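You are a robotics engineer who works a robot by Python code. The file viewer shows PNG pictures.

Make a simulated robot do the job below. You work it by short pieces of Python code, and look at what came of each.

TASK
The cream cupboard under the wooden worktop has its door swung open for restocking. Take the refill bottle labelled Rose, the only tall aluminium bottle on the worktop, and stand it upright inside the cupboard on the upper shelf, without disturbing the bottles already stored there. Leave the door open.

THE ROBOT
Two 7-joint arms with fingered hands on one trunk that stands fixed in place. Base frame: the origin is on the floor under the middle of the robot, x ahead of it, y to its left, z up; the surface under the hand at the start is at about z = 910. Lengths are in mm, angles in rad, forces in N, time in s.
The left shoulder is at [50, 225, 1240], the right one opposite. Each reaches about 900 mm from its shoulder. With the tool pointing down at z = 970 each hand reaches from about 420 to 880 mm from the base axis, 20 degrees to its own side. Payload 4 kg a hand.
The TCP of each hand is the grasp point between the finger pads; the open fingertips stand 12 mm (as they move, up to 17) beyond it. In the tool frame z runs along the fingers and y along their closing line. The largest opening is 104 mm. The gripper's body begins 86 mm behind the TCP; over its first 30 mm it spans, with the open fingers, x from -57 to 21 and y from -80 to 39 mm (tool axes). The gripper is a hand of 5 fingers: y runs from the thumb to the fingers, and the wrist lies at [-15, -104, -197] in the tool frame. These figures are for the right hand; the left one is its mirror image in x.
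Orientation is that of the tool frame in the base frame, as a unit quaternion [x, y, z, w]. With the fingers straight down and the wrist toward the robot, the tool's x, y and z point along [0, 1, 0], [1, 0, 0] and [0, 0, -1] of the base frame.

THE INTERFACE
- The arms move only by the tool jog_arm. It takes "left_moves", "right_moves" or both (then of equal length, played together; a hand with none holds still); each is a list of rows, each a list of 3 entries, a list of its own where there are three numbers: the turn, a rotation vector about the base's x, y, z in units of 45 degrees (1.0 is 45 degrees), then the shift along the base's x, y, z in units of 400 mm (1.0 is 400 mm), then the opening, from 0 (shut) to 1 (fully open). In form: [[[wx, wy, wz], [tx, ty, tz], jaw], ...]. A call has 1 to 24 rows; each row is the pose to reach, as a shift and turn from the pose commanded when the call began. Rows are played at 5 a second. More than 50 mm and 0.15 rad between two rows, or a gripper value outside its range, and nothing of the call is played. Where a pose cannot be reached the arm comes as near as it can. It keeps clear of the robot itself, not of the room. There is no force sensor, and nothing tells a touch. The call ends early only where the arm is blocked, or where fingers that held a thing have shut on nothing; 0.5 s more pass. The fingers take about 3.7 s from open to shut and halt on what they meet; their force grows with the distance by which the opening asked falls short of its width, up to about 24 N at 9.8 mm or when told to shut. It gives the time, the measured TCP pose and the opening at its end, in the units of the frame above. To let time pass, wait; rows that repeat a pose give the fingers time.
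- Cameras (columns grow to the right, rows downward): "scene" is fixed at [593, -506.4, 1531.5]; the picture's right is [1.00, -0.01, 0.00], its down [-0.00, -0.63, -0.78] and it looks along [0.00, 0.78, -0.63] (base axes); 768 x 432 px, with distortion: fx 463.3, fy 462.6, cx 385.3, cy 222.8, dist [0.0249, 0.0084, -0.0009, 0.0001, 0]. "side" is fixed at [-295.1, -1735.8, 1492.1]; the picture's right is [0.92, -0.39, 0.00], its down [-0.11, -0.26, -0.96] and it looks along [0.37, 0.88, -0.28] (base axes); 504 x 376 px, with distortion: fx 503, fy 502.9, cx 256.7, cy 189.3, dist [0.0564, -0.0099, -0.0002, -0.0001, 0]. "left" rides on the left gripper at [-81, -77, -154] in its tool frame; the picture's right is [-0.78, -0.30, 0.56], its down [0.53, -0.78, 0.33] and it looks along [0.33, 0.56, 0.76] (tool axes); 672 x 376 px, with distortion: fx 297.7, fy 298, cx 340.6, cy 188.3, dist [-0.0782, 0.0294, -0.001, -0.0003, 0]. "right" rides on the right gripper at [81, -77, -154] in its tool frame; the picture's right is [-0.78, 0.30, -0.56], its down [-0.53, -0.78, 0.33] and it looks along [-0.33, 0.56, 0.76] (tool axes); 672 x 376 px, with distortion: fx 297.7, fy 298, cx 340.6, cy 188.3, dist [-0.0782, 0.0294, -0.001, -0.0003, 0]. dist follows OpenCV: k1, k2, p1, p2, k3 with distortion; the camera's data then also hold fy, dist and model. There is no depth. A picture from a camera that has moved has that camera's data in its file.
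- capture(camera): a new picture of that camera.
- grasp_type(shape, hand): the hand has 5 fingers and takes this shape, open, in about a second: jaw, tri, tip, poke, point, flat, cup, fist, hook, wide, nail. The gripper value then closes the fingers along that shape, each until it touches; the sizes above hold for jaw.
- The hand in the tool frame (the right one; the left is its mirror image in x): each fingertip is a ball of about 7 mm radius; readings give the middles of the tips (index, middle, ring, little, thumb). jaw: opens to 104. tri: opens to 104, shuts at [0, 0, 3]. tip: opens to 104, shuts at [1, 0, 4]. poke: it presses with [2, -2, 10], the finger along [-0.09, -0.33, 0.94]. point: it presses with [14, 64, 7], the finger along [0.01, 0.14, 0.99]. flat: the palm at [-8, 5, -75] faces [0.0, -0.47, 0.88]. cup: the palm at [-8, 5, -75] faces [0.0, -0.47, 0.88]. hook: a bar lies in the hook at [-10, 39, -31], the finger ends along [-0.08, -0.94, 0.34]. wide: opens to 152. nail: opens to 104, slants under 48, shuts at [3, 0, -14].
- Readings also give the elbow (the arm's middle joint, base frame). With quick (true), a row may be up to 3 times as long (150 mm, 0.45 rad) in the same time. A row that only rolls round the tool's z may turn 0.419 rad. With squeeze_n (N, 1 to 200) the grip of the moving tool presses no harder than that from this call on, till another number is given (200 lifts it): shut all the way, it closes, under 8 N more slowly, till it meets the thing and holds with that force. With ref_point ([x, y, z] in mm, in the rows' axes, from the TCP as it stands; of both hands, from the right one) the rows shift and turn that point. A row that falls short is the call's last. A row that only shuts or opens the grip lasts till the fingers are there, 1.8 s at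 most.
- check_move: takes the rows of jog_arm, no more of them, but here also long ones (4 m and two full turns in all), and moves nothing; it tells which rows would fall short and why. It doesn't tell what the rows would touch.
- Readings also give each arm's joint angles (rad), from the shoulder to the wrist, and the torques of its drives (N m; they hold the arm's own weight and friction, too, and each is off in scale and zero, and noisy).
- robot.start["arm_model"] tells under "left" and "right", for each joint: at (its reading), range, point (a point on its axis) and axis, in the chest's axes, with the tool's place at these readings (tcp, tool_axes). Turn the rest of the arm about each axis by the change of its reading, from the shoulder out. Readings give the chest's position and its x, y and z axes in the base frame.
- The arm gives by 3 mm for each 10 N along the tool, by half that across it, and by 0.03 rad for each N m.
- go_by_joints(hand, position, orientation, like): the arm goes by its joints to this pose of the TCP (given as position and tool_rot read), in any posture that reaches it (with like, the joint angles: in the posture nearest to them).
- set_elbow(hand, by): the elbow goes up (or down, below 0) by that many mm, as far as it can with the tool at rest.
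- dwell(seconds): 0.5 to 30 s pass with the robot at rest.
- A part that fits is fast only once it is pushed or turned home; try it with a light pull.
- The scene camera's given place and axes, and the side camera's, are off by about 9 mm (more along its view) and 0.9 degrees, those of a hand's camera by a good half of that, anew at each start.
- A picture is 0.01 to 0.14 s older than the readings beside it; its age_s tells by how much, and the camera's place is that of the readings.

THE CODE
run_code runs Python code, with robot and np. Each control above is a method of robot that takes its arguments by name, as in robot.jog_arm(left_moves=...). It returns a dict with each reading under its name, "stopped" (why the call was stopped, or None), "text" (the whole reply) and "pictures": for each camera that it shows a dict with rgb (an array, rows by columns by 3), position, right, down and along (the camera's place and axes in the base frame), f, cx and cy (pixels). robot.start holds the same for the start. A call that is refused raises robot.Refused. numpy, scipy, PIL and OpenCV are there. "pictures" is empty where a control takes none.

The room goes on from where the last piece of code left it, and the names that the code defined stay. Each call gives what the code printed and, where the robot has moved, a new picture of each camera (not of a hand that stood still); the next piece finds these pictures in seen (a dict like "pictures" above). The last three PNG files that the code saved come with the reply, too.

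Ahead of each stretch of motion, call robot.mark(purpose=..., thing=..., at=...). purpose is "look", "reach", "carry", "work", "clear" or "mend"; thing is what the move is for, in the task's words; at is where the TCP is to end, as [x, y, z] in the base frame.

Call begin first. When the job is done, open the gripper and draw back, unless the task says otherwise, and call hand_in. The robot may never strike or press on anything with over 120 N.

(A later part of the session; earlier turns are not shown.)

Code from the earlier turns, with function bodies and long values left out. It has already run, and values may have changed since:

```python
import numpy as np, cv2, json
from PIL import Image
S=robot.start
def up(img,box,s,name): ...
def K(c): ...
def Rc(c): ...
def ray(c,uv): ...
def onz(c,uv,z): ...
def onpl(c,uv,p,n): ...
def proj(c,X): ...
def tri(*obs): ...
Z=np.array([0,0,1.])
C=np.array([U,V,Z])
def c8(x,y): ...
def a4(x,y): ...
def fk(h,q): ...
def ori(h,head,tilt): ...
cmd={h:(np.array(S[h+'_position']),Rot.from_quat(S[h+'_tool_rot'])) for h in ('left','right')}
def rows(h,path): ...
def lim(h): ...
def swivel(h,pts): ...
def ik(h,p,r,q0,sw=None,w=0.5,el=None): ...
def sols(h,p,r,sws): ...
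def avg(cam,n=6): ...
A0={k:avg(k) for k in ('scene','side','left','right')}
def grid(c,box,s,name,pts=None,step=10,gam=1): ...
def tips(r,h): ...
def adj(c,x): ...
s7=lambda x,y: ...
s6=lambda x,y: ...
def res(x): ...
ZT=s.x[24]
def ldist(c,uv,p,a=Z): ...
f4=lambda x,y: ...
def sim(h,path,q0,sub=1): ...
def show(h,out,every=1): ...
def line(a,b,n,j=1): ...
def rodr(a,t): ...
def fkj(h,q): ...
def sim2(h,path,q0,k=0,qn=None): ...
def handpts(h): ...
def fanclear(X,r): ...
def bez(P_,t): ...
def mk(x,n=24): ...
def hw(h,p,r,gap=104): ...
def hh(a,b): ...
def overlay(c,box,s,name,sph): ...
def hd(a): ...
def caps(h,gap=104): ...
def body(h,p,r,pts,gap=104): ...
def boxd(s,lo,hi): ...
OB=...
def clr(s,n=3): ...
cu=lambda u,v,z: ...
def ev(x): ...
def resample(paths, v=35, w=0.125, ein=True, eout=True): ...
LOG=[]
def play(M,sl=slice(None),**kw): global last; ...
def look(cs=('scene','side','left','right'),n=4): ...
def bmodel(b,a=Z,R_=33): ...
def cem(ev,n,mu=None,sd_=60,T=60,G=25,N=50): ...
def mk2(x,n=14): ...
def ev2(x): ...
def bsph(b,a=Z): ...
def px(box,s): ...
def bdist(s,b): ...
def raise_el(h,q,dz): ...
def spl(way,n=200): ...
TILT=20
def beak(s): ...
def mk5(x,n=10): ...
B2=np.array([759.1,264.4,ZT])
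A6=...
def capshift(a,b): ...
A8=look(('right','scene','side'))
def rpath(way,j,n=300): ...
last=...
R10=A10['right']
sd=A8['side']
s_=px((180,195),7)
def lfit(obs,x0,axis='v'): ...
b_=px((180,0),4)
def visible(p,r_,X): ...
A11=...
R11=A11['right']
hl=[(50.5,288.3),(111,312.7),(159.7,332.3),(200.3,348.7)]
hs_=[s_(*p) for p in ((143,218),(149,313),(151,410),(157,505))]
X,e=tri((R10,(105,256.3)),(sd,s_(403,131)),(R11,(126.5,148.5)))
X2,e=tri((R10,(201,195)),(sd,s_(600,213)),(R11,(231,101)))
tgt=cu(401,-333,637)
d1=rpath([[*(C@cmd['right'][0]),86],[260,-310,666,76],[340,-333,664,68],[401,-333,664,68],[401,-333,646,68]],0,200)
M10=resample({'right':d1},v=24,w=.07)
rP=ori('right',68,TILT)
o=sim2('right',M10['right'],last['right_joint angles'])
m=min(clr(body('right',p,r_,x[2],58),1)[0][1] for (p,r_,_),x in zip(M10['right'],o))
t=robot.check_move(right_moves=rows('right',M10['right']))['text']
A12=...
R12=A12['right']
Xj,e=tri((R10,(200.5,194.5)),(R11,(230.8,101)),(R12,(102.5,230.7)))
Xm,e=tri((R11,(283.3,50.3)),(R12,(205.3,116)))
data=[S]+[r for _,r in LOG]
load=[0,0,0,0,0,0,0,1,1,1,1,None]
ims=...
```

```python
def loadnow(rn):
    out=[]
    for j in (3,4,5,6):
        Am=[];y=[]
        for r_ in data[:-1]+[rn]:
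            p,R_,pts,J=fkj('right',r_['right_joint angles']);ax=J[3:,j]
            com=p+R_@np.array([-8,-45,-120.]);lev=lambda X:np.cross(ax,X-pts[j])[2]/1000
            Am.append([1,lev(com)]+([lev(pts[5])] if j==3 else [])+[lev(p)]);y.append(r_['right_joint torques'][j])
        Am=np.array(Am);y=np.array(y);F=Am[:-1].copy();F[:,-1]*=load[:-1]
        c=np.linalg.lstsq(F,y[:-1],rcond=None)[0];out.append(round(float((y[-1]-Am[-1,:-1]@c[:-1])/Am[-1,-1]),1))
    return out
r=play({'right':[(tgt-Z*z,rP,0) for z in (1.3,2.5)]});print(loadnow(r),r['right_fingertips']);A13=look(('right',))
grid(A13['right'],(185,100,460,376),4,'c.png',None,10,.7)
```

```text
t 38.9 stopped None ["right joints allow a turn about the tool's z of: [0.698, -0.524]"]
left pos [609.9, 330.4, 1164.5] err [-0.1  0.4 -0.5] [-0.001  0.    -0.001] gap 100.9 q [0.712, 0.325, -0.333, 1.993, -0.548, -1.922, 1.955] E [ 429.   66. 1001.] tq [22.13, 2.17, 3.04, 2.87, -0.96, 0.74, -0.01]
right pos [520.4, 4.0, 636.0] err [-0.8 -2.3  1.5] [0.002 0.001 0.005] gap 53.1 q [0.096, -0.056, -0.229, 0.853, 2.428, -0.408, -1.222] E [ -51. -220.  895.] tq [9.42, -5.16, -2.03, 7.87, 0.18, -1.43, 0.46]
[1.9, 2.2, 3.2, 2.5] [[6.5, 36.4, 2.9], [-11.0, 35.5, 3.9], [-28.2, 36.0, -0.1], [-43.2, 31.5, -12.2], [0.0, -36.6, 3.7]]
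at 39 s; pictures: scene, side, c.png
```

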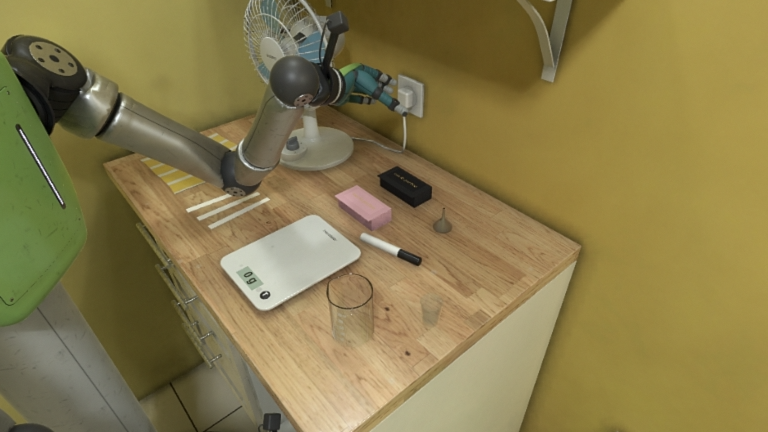

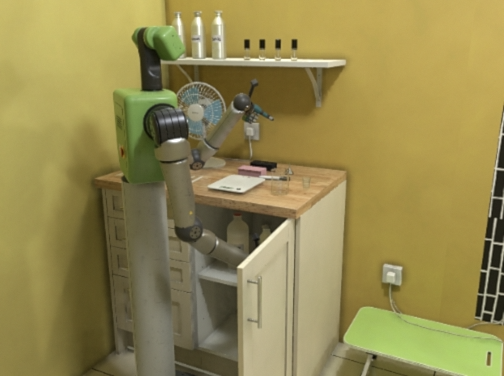

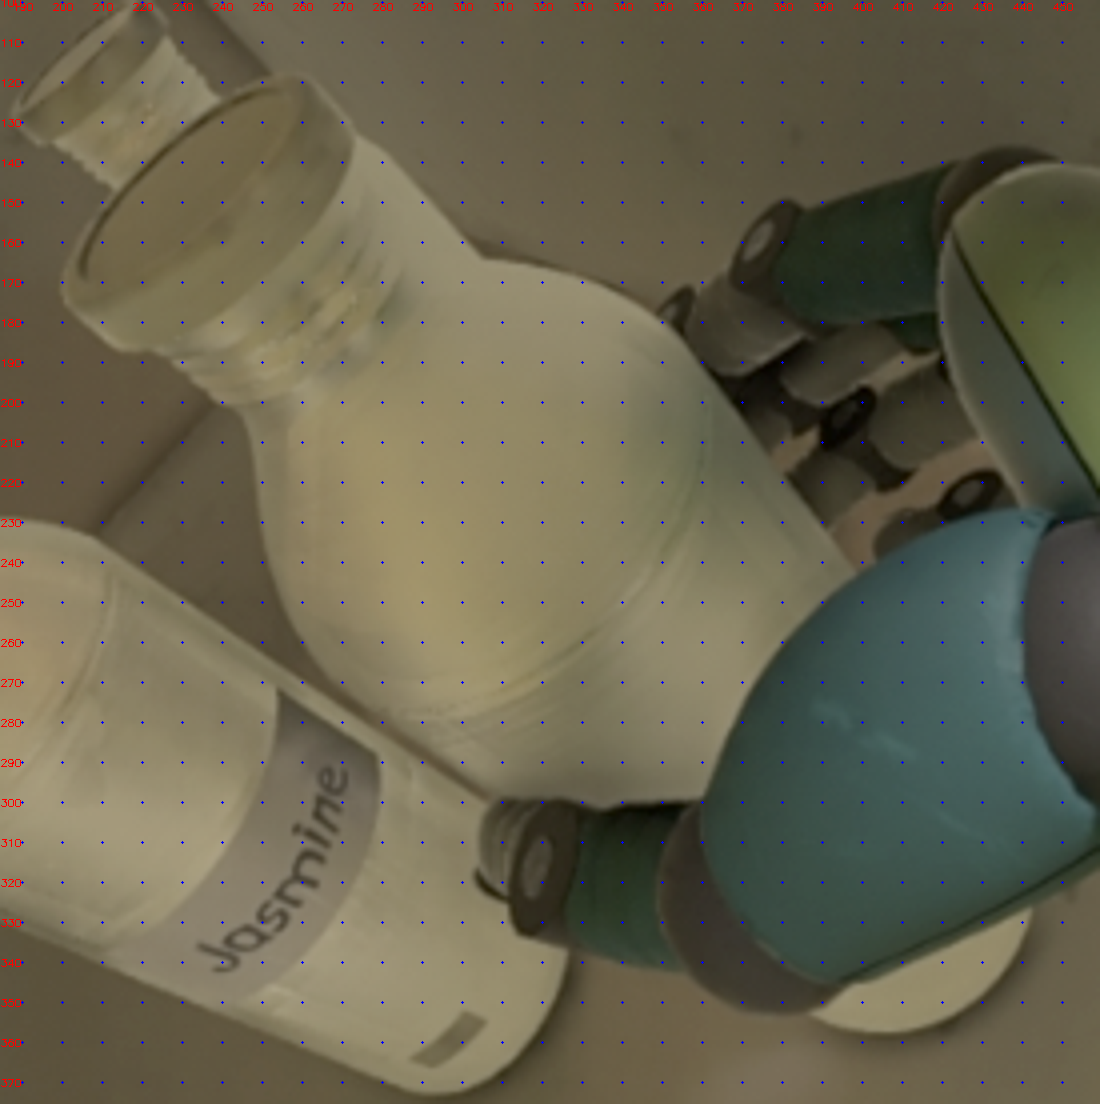

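```python
R13=A13['right']
Xh,e=tri((R11,(415,56.3)),(R10,b_(706,551)),(R12,(483,98.3)));print('right wall hole',C@Xh,e)
print('door edge',lfit([(R10,b_(500,10)),(R10,b_(860,590)),(R11,(436,5)),(R11,(490,150)),(R12,(611,20)),(R12,(611,230))],[280,-440],'z'))
print('musk',C@onz(R12,(205.3,116),728),C@onz(R11,(283.3,50.3),728))
pn=np.array(last['right_position']);cmd['right']=(np.r_[pn[:2]+[.3,.1],cmd['right'][0][2]+.5],cmd['right'][1])
Bf=np.r_[(pn+4*hd(68))[:2],519];g=C@cmd['right'][0];print(g,C@Bf)
for jaw in (.85,.92):
  for way in ([[*g,68],[g[0]-25,g[1]-7,g[2]+3,60],[g[0]-70,g[1]-5,g[2]+12,54],[270,-305,665,56],[190,-285,680,62]],
            [[*g,68],[g[0]-18,g[1]-5,g[2]+3,57],[g[0]-65,g[1]-6,g[2]+12,50],[270,-310,665,52],[190,-290,680,58]]):
    pa=rpath(way,jaw,30);o=sim2('right',pa,last['right_joint angles']);bs=[body('right',p,r_,x[2],104*jaw) for (p,r_,_),x in zip(pa,o)]
    print(jaw,[bdist(b,Bf) for b in bs[:14]],[round(min(boxd(b,*OB['door']),boxd(b,*OB['sideR']))) for b in bs[:20]],min(x[0][1] for x in o),min(clr(b,1)[0][1] for b in bs))
    print(robot.check_move(right_moves=rows('right',pa[1::2]))['text'][:150])
```

```text
right wall hole [ 355.809 -441.804  666.597] [1.9, 1.6, 0.3]
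door edge (array([ 304.6, -453.7]), array([-2.8, -0.8,  1.8,  1.8,  0. ,  0. ]))
musk [ 520.291 -349.633  728.   ] [ 513.739 -346.303  728.   ]
[ 399.19  -334.354  635.   ] [ 402.442 -332.382  519.   ]
0.85 [8.7, 9.1, 9.0, 9.5, 10.3, 11.4, 12.9, 14.5, 16.4, 18.4, 20.6, 23.0, 25.6, 28.3] [25, 25, 24, 24, 24, 24, 25, 24, 24, 24, 24, 23, 24, 25, 26, 28, 30, 32, 35, 37] -0.12640482323673935 23
every row is in reach
right fingertips at the last pose, as now bent (base frame): [[364.0, -105.0, 685.0], [362.0, -111.0, 668.0], [357.0, -119.0, 65
0.85 [7.8, 9.5, 9.4, 9.7, 10.3, 11.2, 12.5, 14.0, 15.9, 18.0, 20.3, 22.9, 25.7, 28.8] [26, 26, 26, 26, 26, 26, 26, 27, 27, 27, 27, 26, 26, 27, 27, 28, 29, 31, 34, 36] -0.20118671779518682 26
every row is in reach
right fingertips at the last pose, as now bent (base frame): [[367.0, -112.0, 685.0], [363.0, -117.0, 668.0], [358.0, -125.0, 65
0.92 [12.3, 12.8, 12.8, 13.3, 14.1, 15.2, 16.6, 18.1, 19.9, 21.8, 23.9, 26.1, 28.5, 31.1] [23, 23, 22, 22, 22, 22, 23, 23, 23, 22, 22, 21, 22, 23, 25, 26, 28, 30, 33, 35] -0.12640482323673935 21
every row is in reach
right fingertips at the last pose, as now bent (base frame): [[364.0, -105.0, 685.0], [362.0, -111.0, 668.0], [357.0, -119.0, 65
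0.92 [11.4, 13.2, 13.2, 13.5, 14.1, 15.1, 16.3, 17.8, 19.5, 21.5, 23.8, 26.2, 28.9, 31.8] [24, 24, 24, 24, 24, 24, 24, 25, 25, 26, 25, 24, 24, 25, 25, 26, 28, 30, 32, 34] -0.20118671779518682 24
every row is in reach
right fingertips at the last pose, as now bent (base frame): [[367.0, -112.0, 685.0], [363.0, -117.0, 668.0], [358.0, -125.0, 65
at 39 s; pictures: scene, side
```

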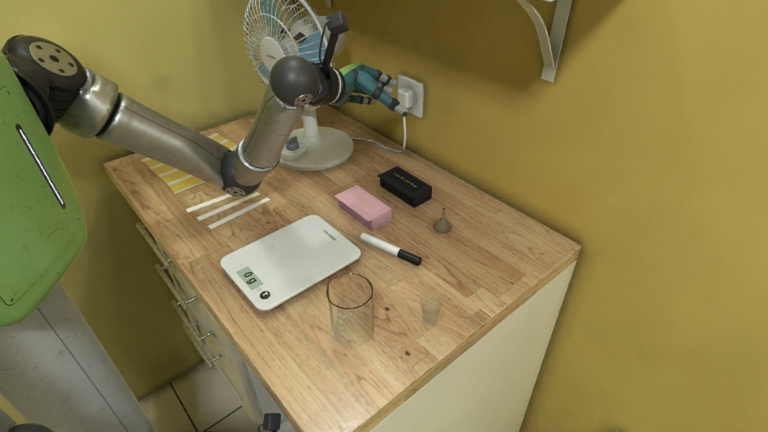

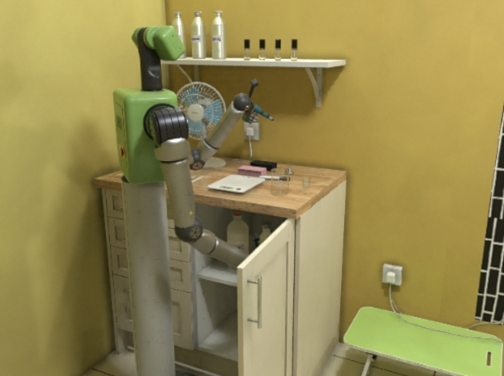

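```python
way=[[*g,68],[g[0]-22,g[1]-6,g[2]+3,59],[g[0]-68,g[1]-5,g[2]+12,53],[270,-305,665,56],[175,-285,690,62]]
robot.mark(purpose='clear',thing='refill bottle labelled Rose',at=cu(175,-285,690).round().tolist())
r=play({'right':[(cmd['right'][0],rP,.96)]});print(r['right_fingertips'])
if r['right_finger_gap']>92:
    M11=resample({'right':rpath(way,.96,200)},v=24,w=.08)
    r=play(M11)
A14=look(('right','side','scene'))
edges=np.vstack([[cu(317,v,520) for v in range(5,-446,-25)],bmodel(Bf),bmodel(cu(483,-250,519))[-24:],bmodel(cu(517,-348,519))[-24:],[X]])
grid(A14['right'],(0,0,672,376),2,'a.png',edges,40,.7)
```

```text
t 40.4 stopped None ["right joints allow a turn about the tool's z of: [0.698, -0.524]"]
left pos [609.7, 330.3, 1164.6] err [-0.3  0.3 -0.4] [-0.001  0.    -0.001] gap 100.9 q [0.712, 0.323, -0.333, 1.993, -0.548, -1.922, 1.955] E [ 429.   66. 1001.] tq [22.1, 2.29, 3.07, 2.9, -0.96, 0.75, -0.02]
right pos [521.2, 4.4, 635.2] err [0.5 0.3 0.2] [0.005 0.003 0.004] gap 96.6 q [0.099, -0.058, -0.227, 0.846, 2.428, -0.412, -1.223] E [ -50. -220.  893.] tq [8.87, -4.01, -2.26, 6.44, 0.08, -0.94, 0.37]
[[5.6, 57.2, 3.2], [-11.3, 57.7, 3.7], [-28.0, 56.6, -0.8], [-42.8, 54.1, -17.1], [0.0, -56.4, 2.2]]
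t 43.6 stopped None ["right joints allow a turn about the tool's z of: [0.873, -2.443]"]
left pos [609.7, 330.4, 1164.6] err [-0.3  0.4 -0.4] [-0.001  0.    -0.001] gap 100.9 q [0.712, 0.323, -0.333, 1.993, -0.548, -1.922, 1.955] E [ 429.   66. 1001.] tq [22.27, 2.1, 3.11, 2.81, -0.92, 0.75, -0.02]
right pos [318.6, -102.6, 691.5] err [0.6 1.  1.5] [0.001 0.004 0.005] gap 96.3 q [-0.583, 0.162, -0.171, 1.6, 2.569, -0.346, -1.251] E [-274. -132.  940.] tq [-1.51, -0.42, -2.0, 6.49, -0.01, -1.02, 0.47]
at 44 s; pictures: scene, right, side, a.png
```

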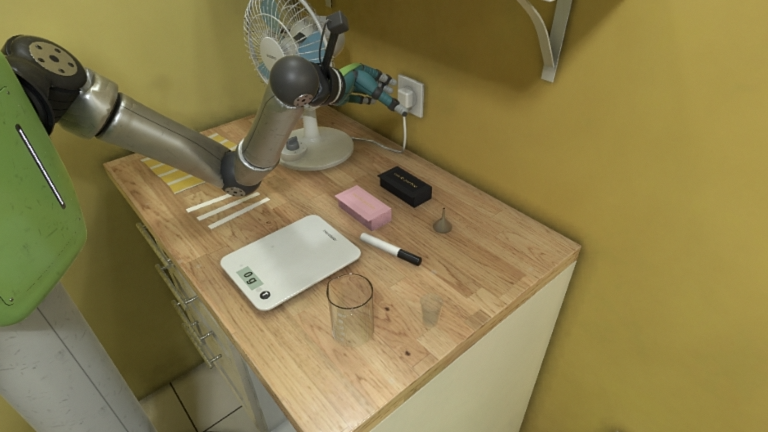

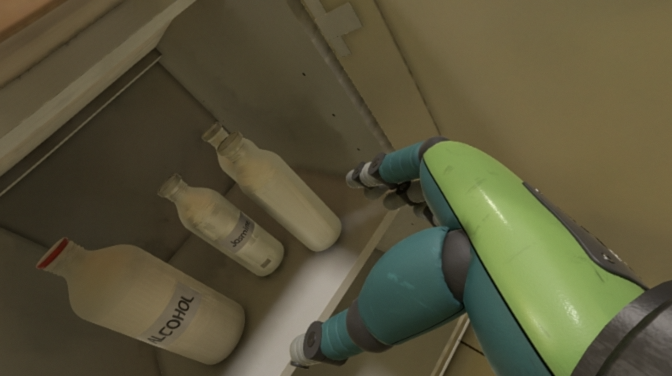

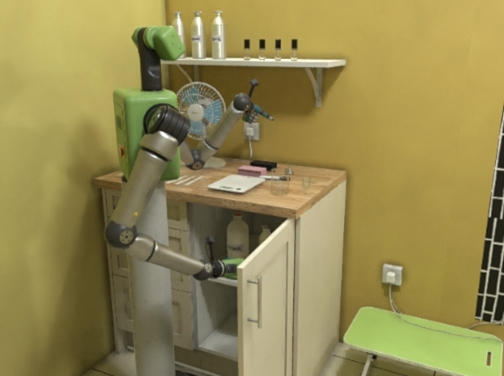

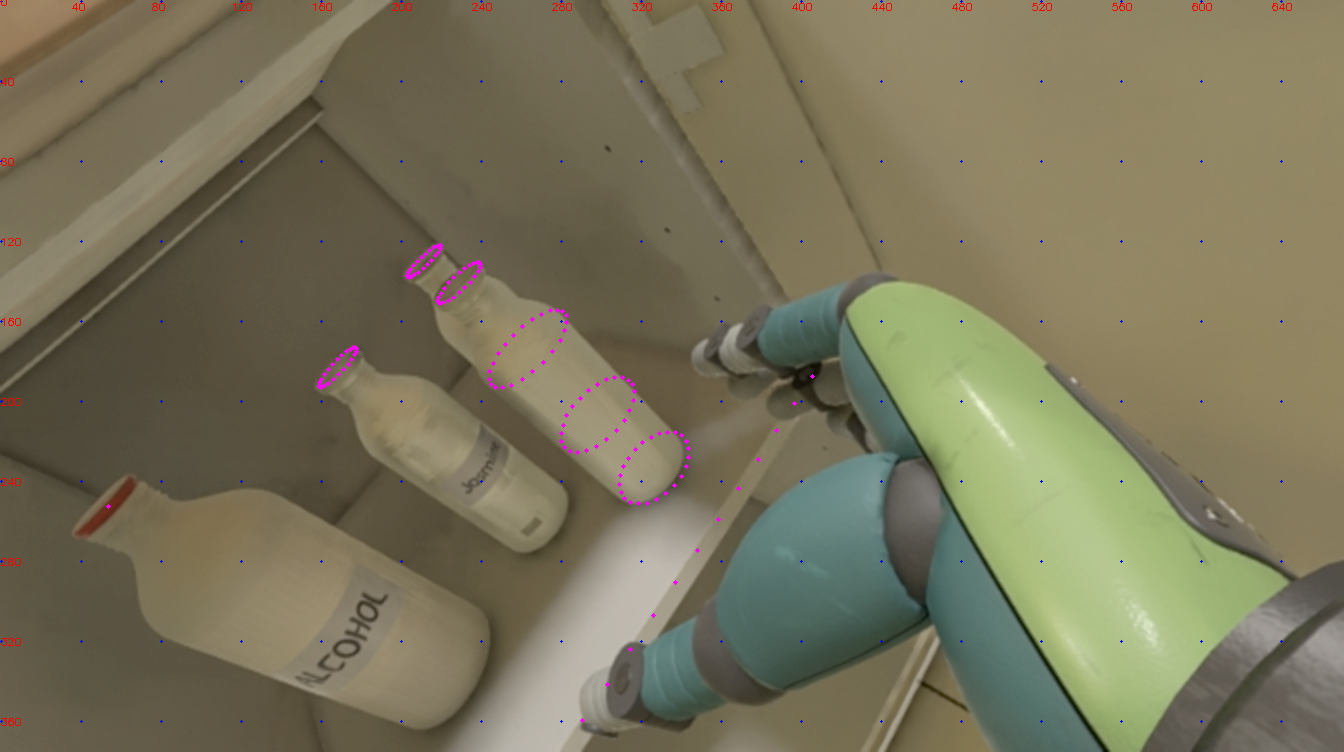

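```python
a=np.hstack([A0['side']['rgb'][20:376,150:360],A14['side']['rgb'][20:376,150:360]]);Image.fromarray(a).resize((a.shape[1]*3,a.shape[0]*3),Image.BICUBIC).save('a.png')
a=np.hstack([A0['scene']['rgb'][0:380,200:540],A14['scene']['rgb'][0:380,200:540]]);Image.fromarray(a).resize((a.shape[1]*2,a.shape[0]*2),Image.BICUBIC).save('b.png')
print(clr(body('right',*cmd['right'],fk('right',last['right_joint angles'])[2])),clr(body('left',*cmd['left'],fk('left',last['left_joint angles'])[2])))
```

```text
[('door', 65), ('sideR', 131), ('rail', 168)] [('top', 45), ('sideL', 79), ('wshelf', 80)]
at 44 s; pictures: a.png, b.png
```

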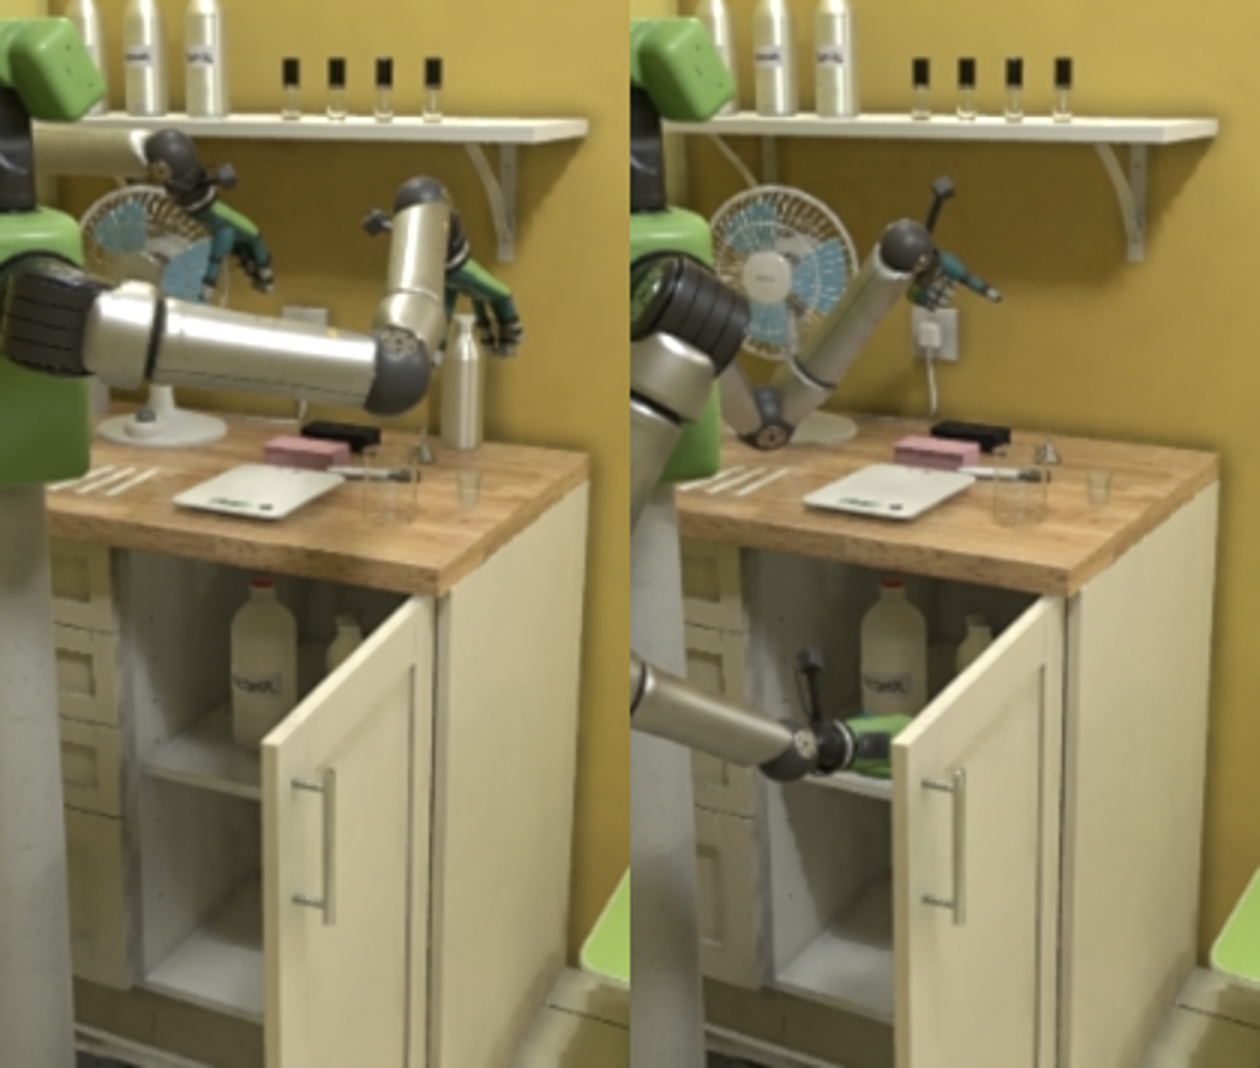

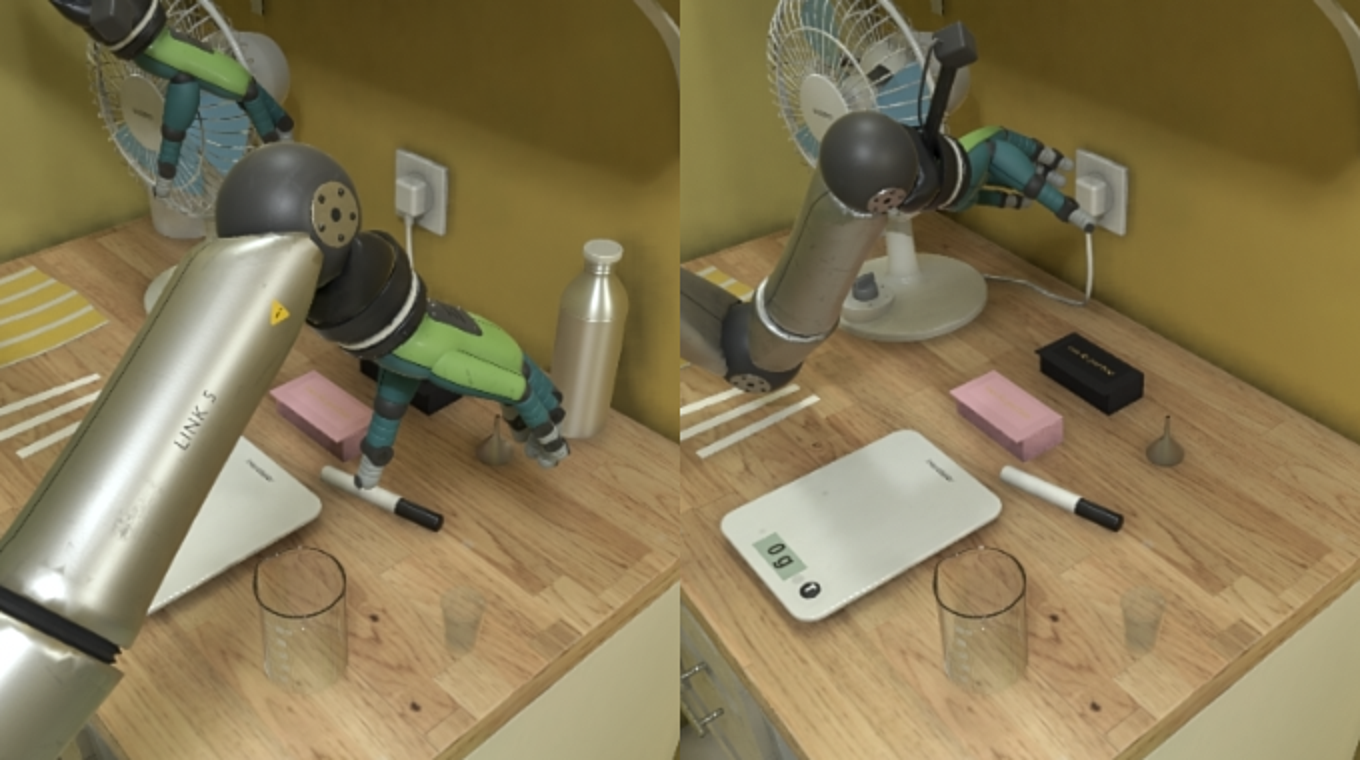

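Request:
hand_in()

```text
Handed in.
```

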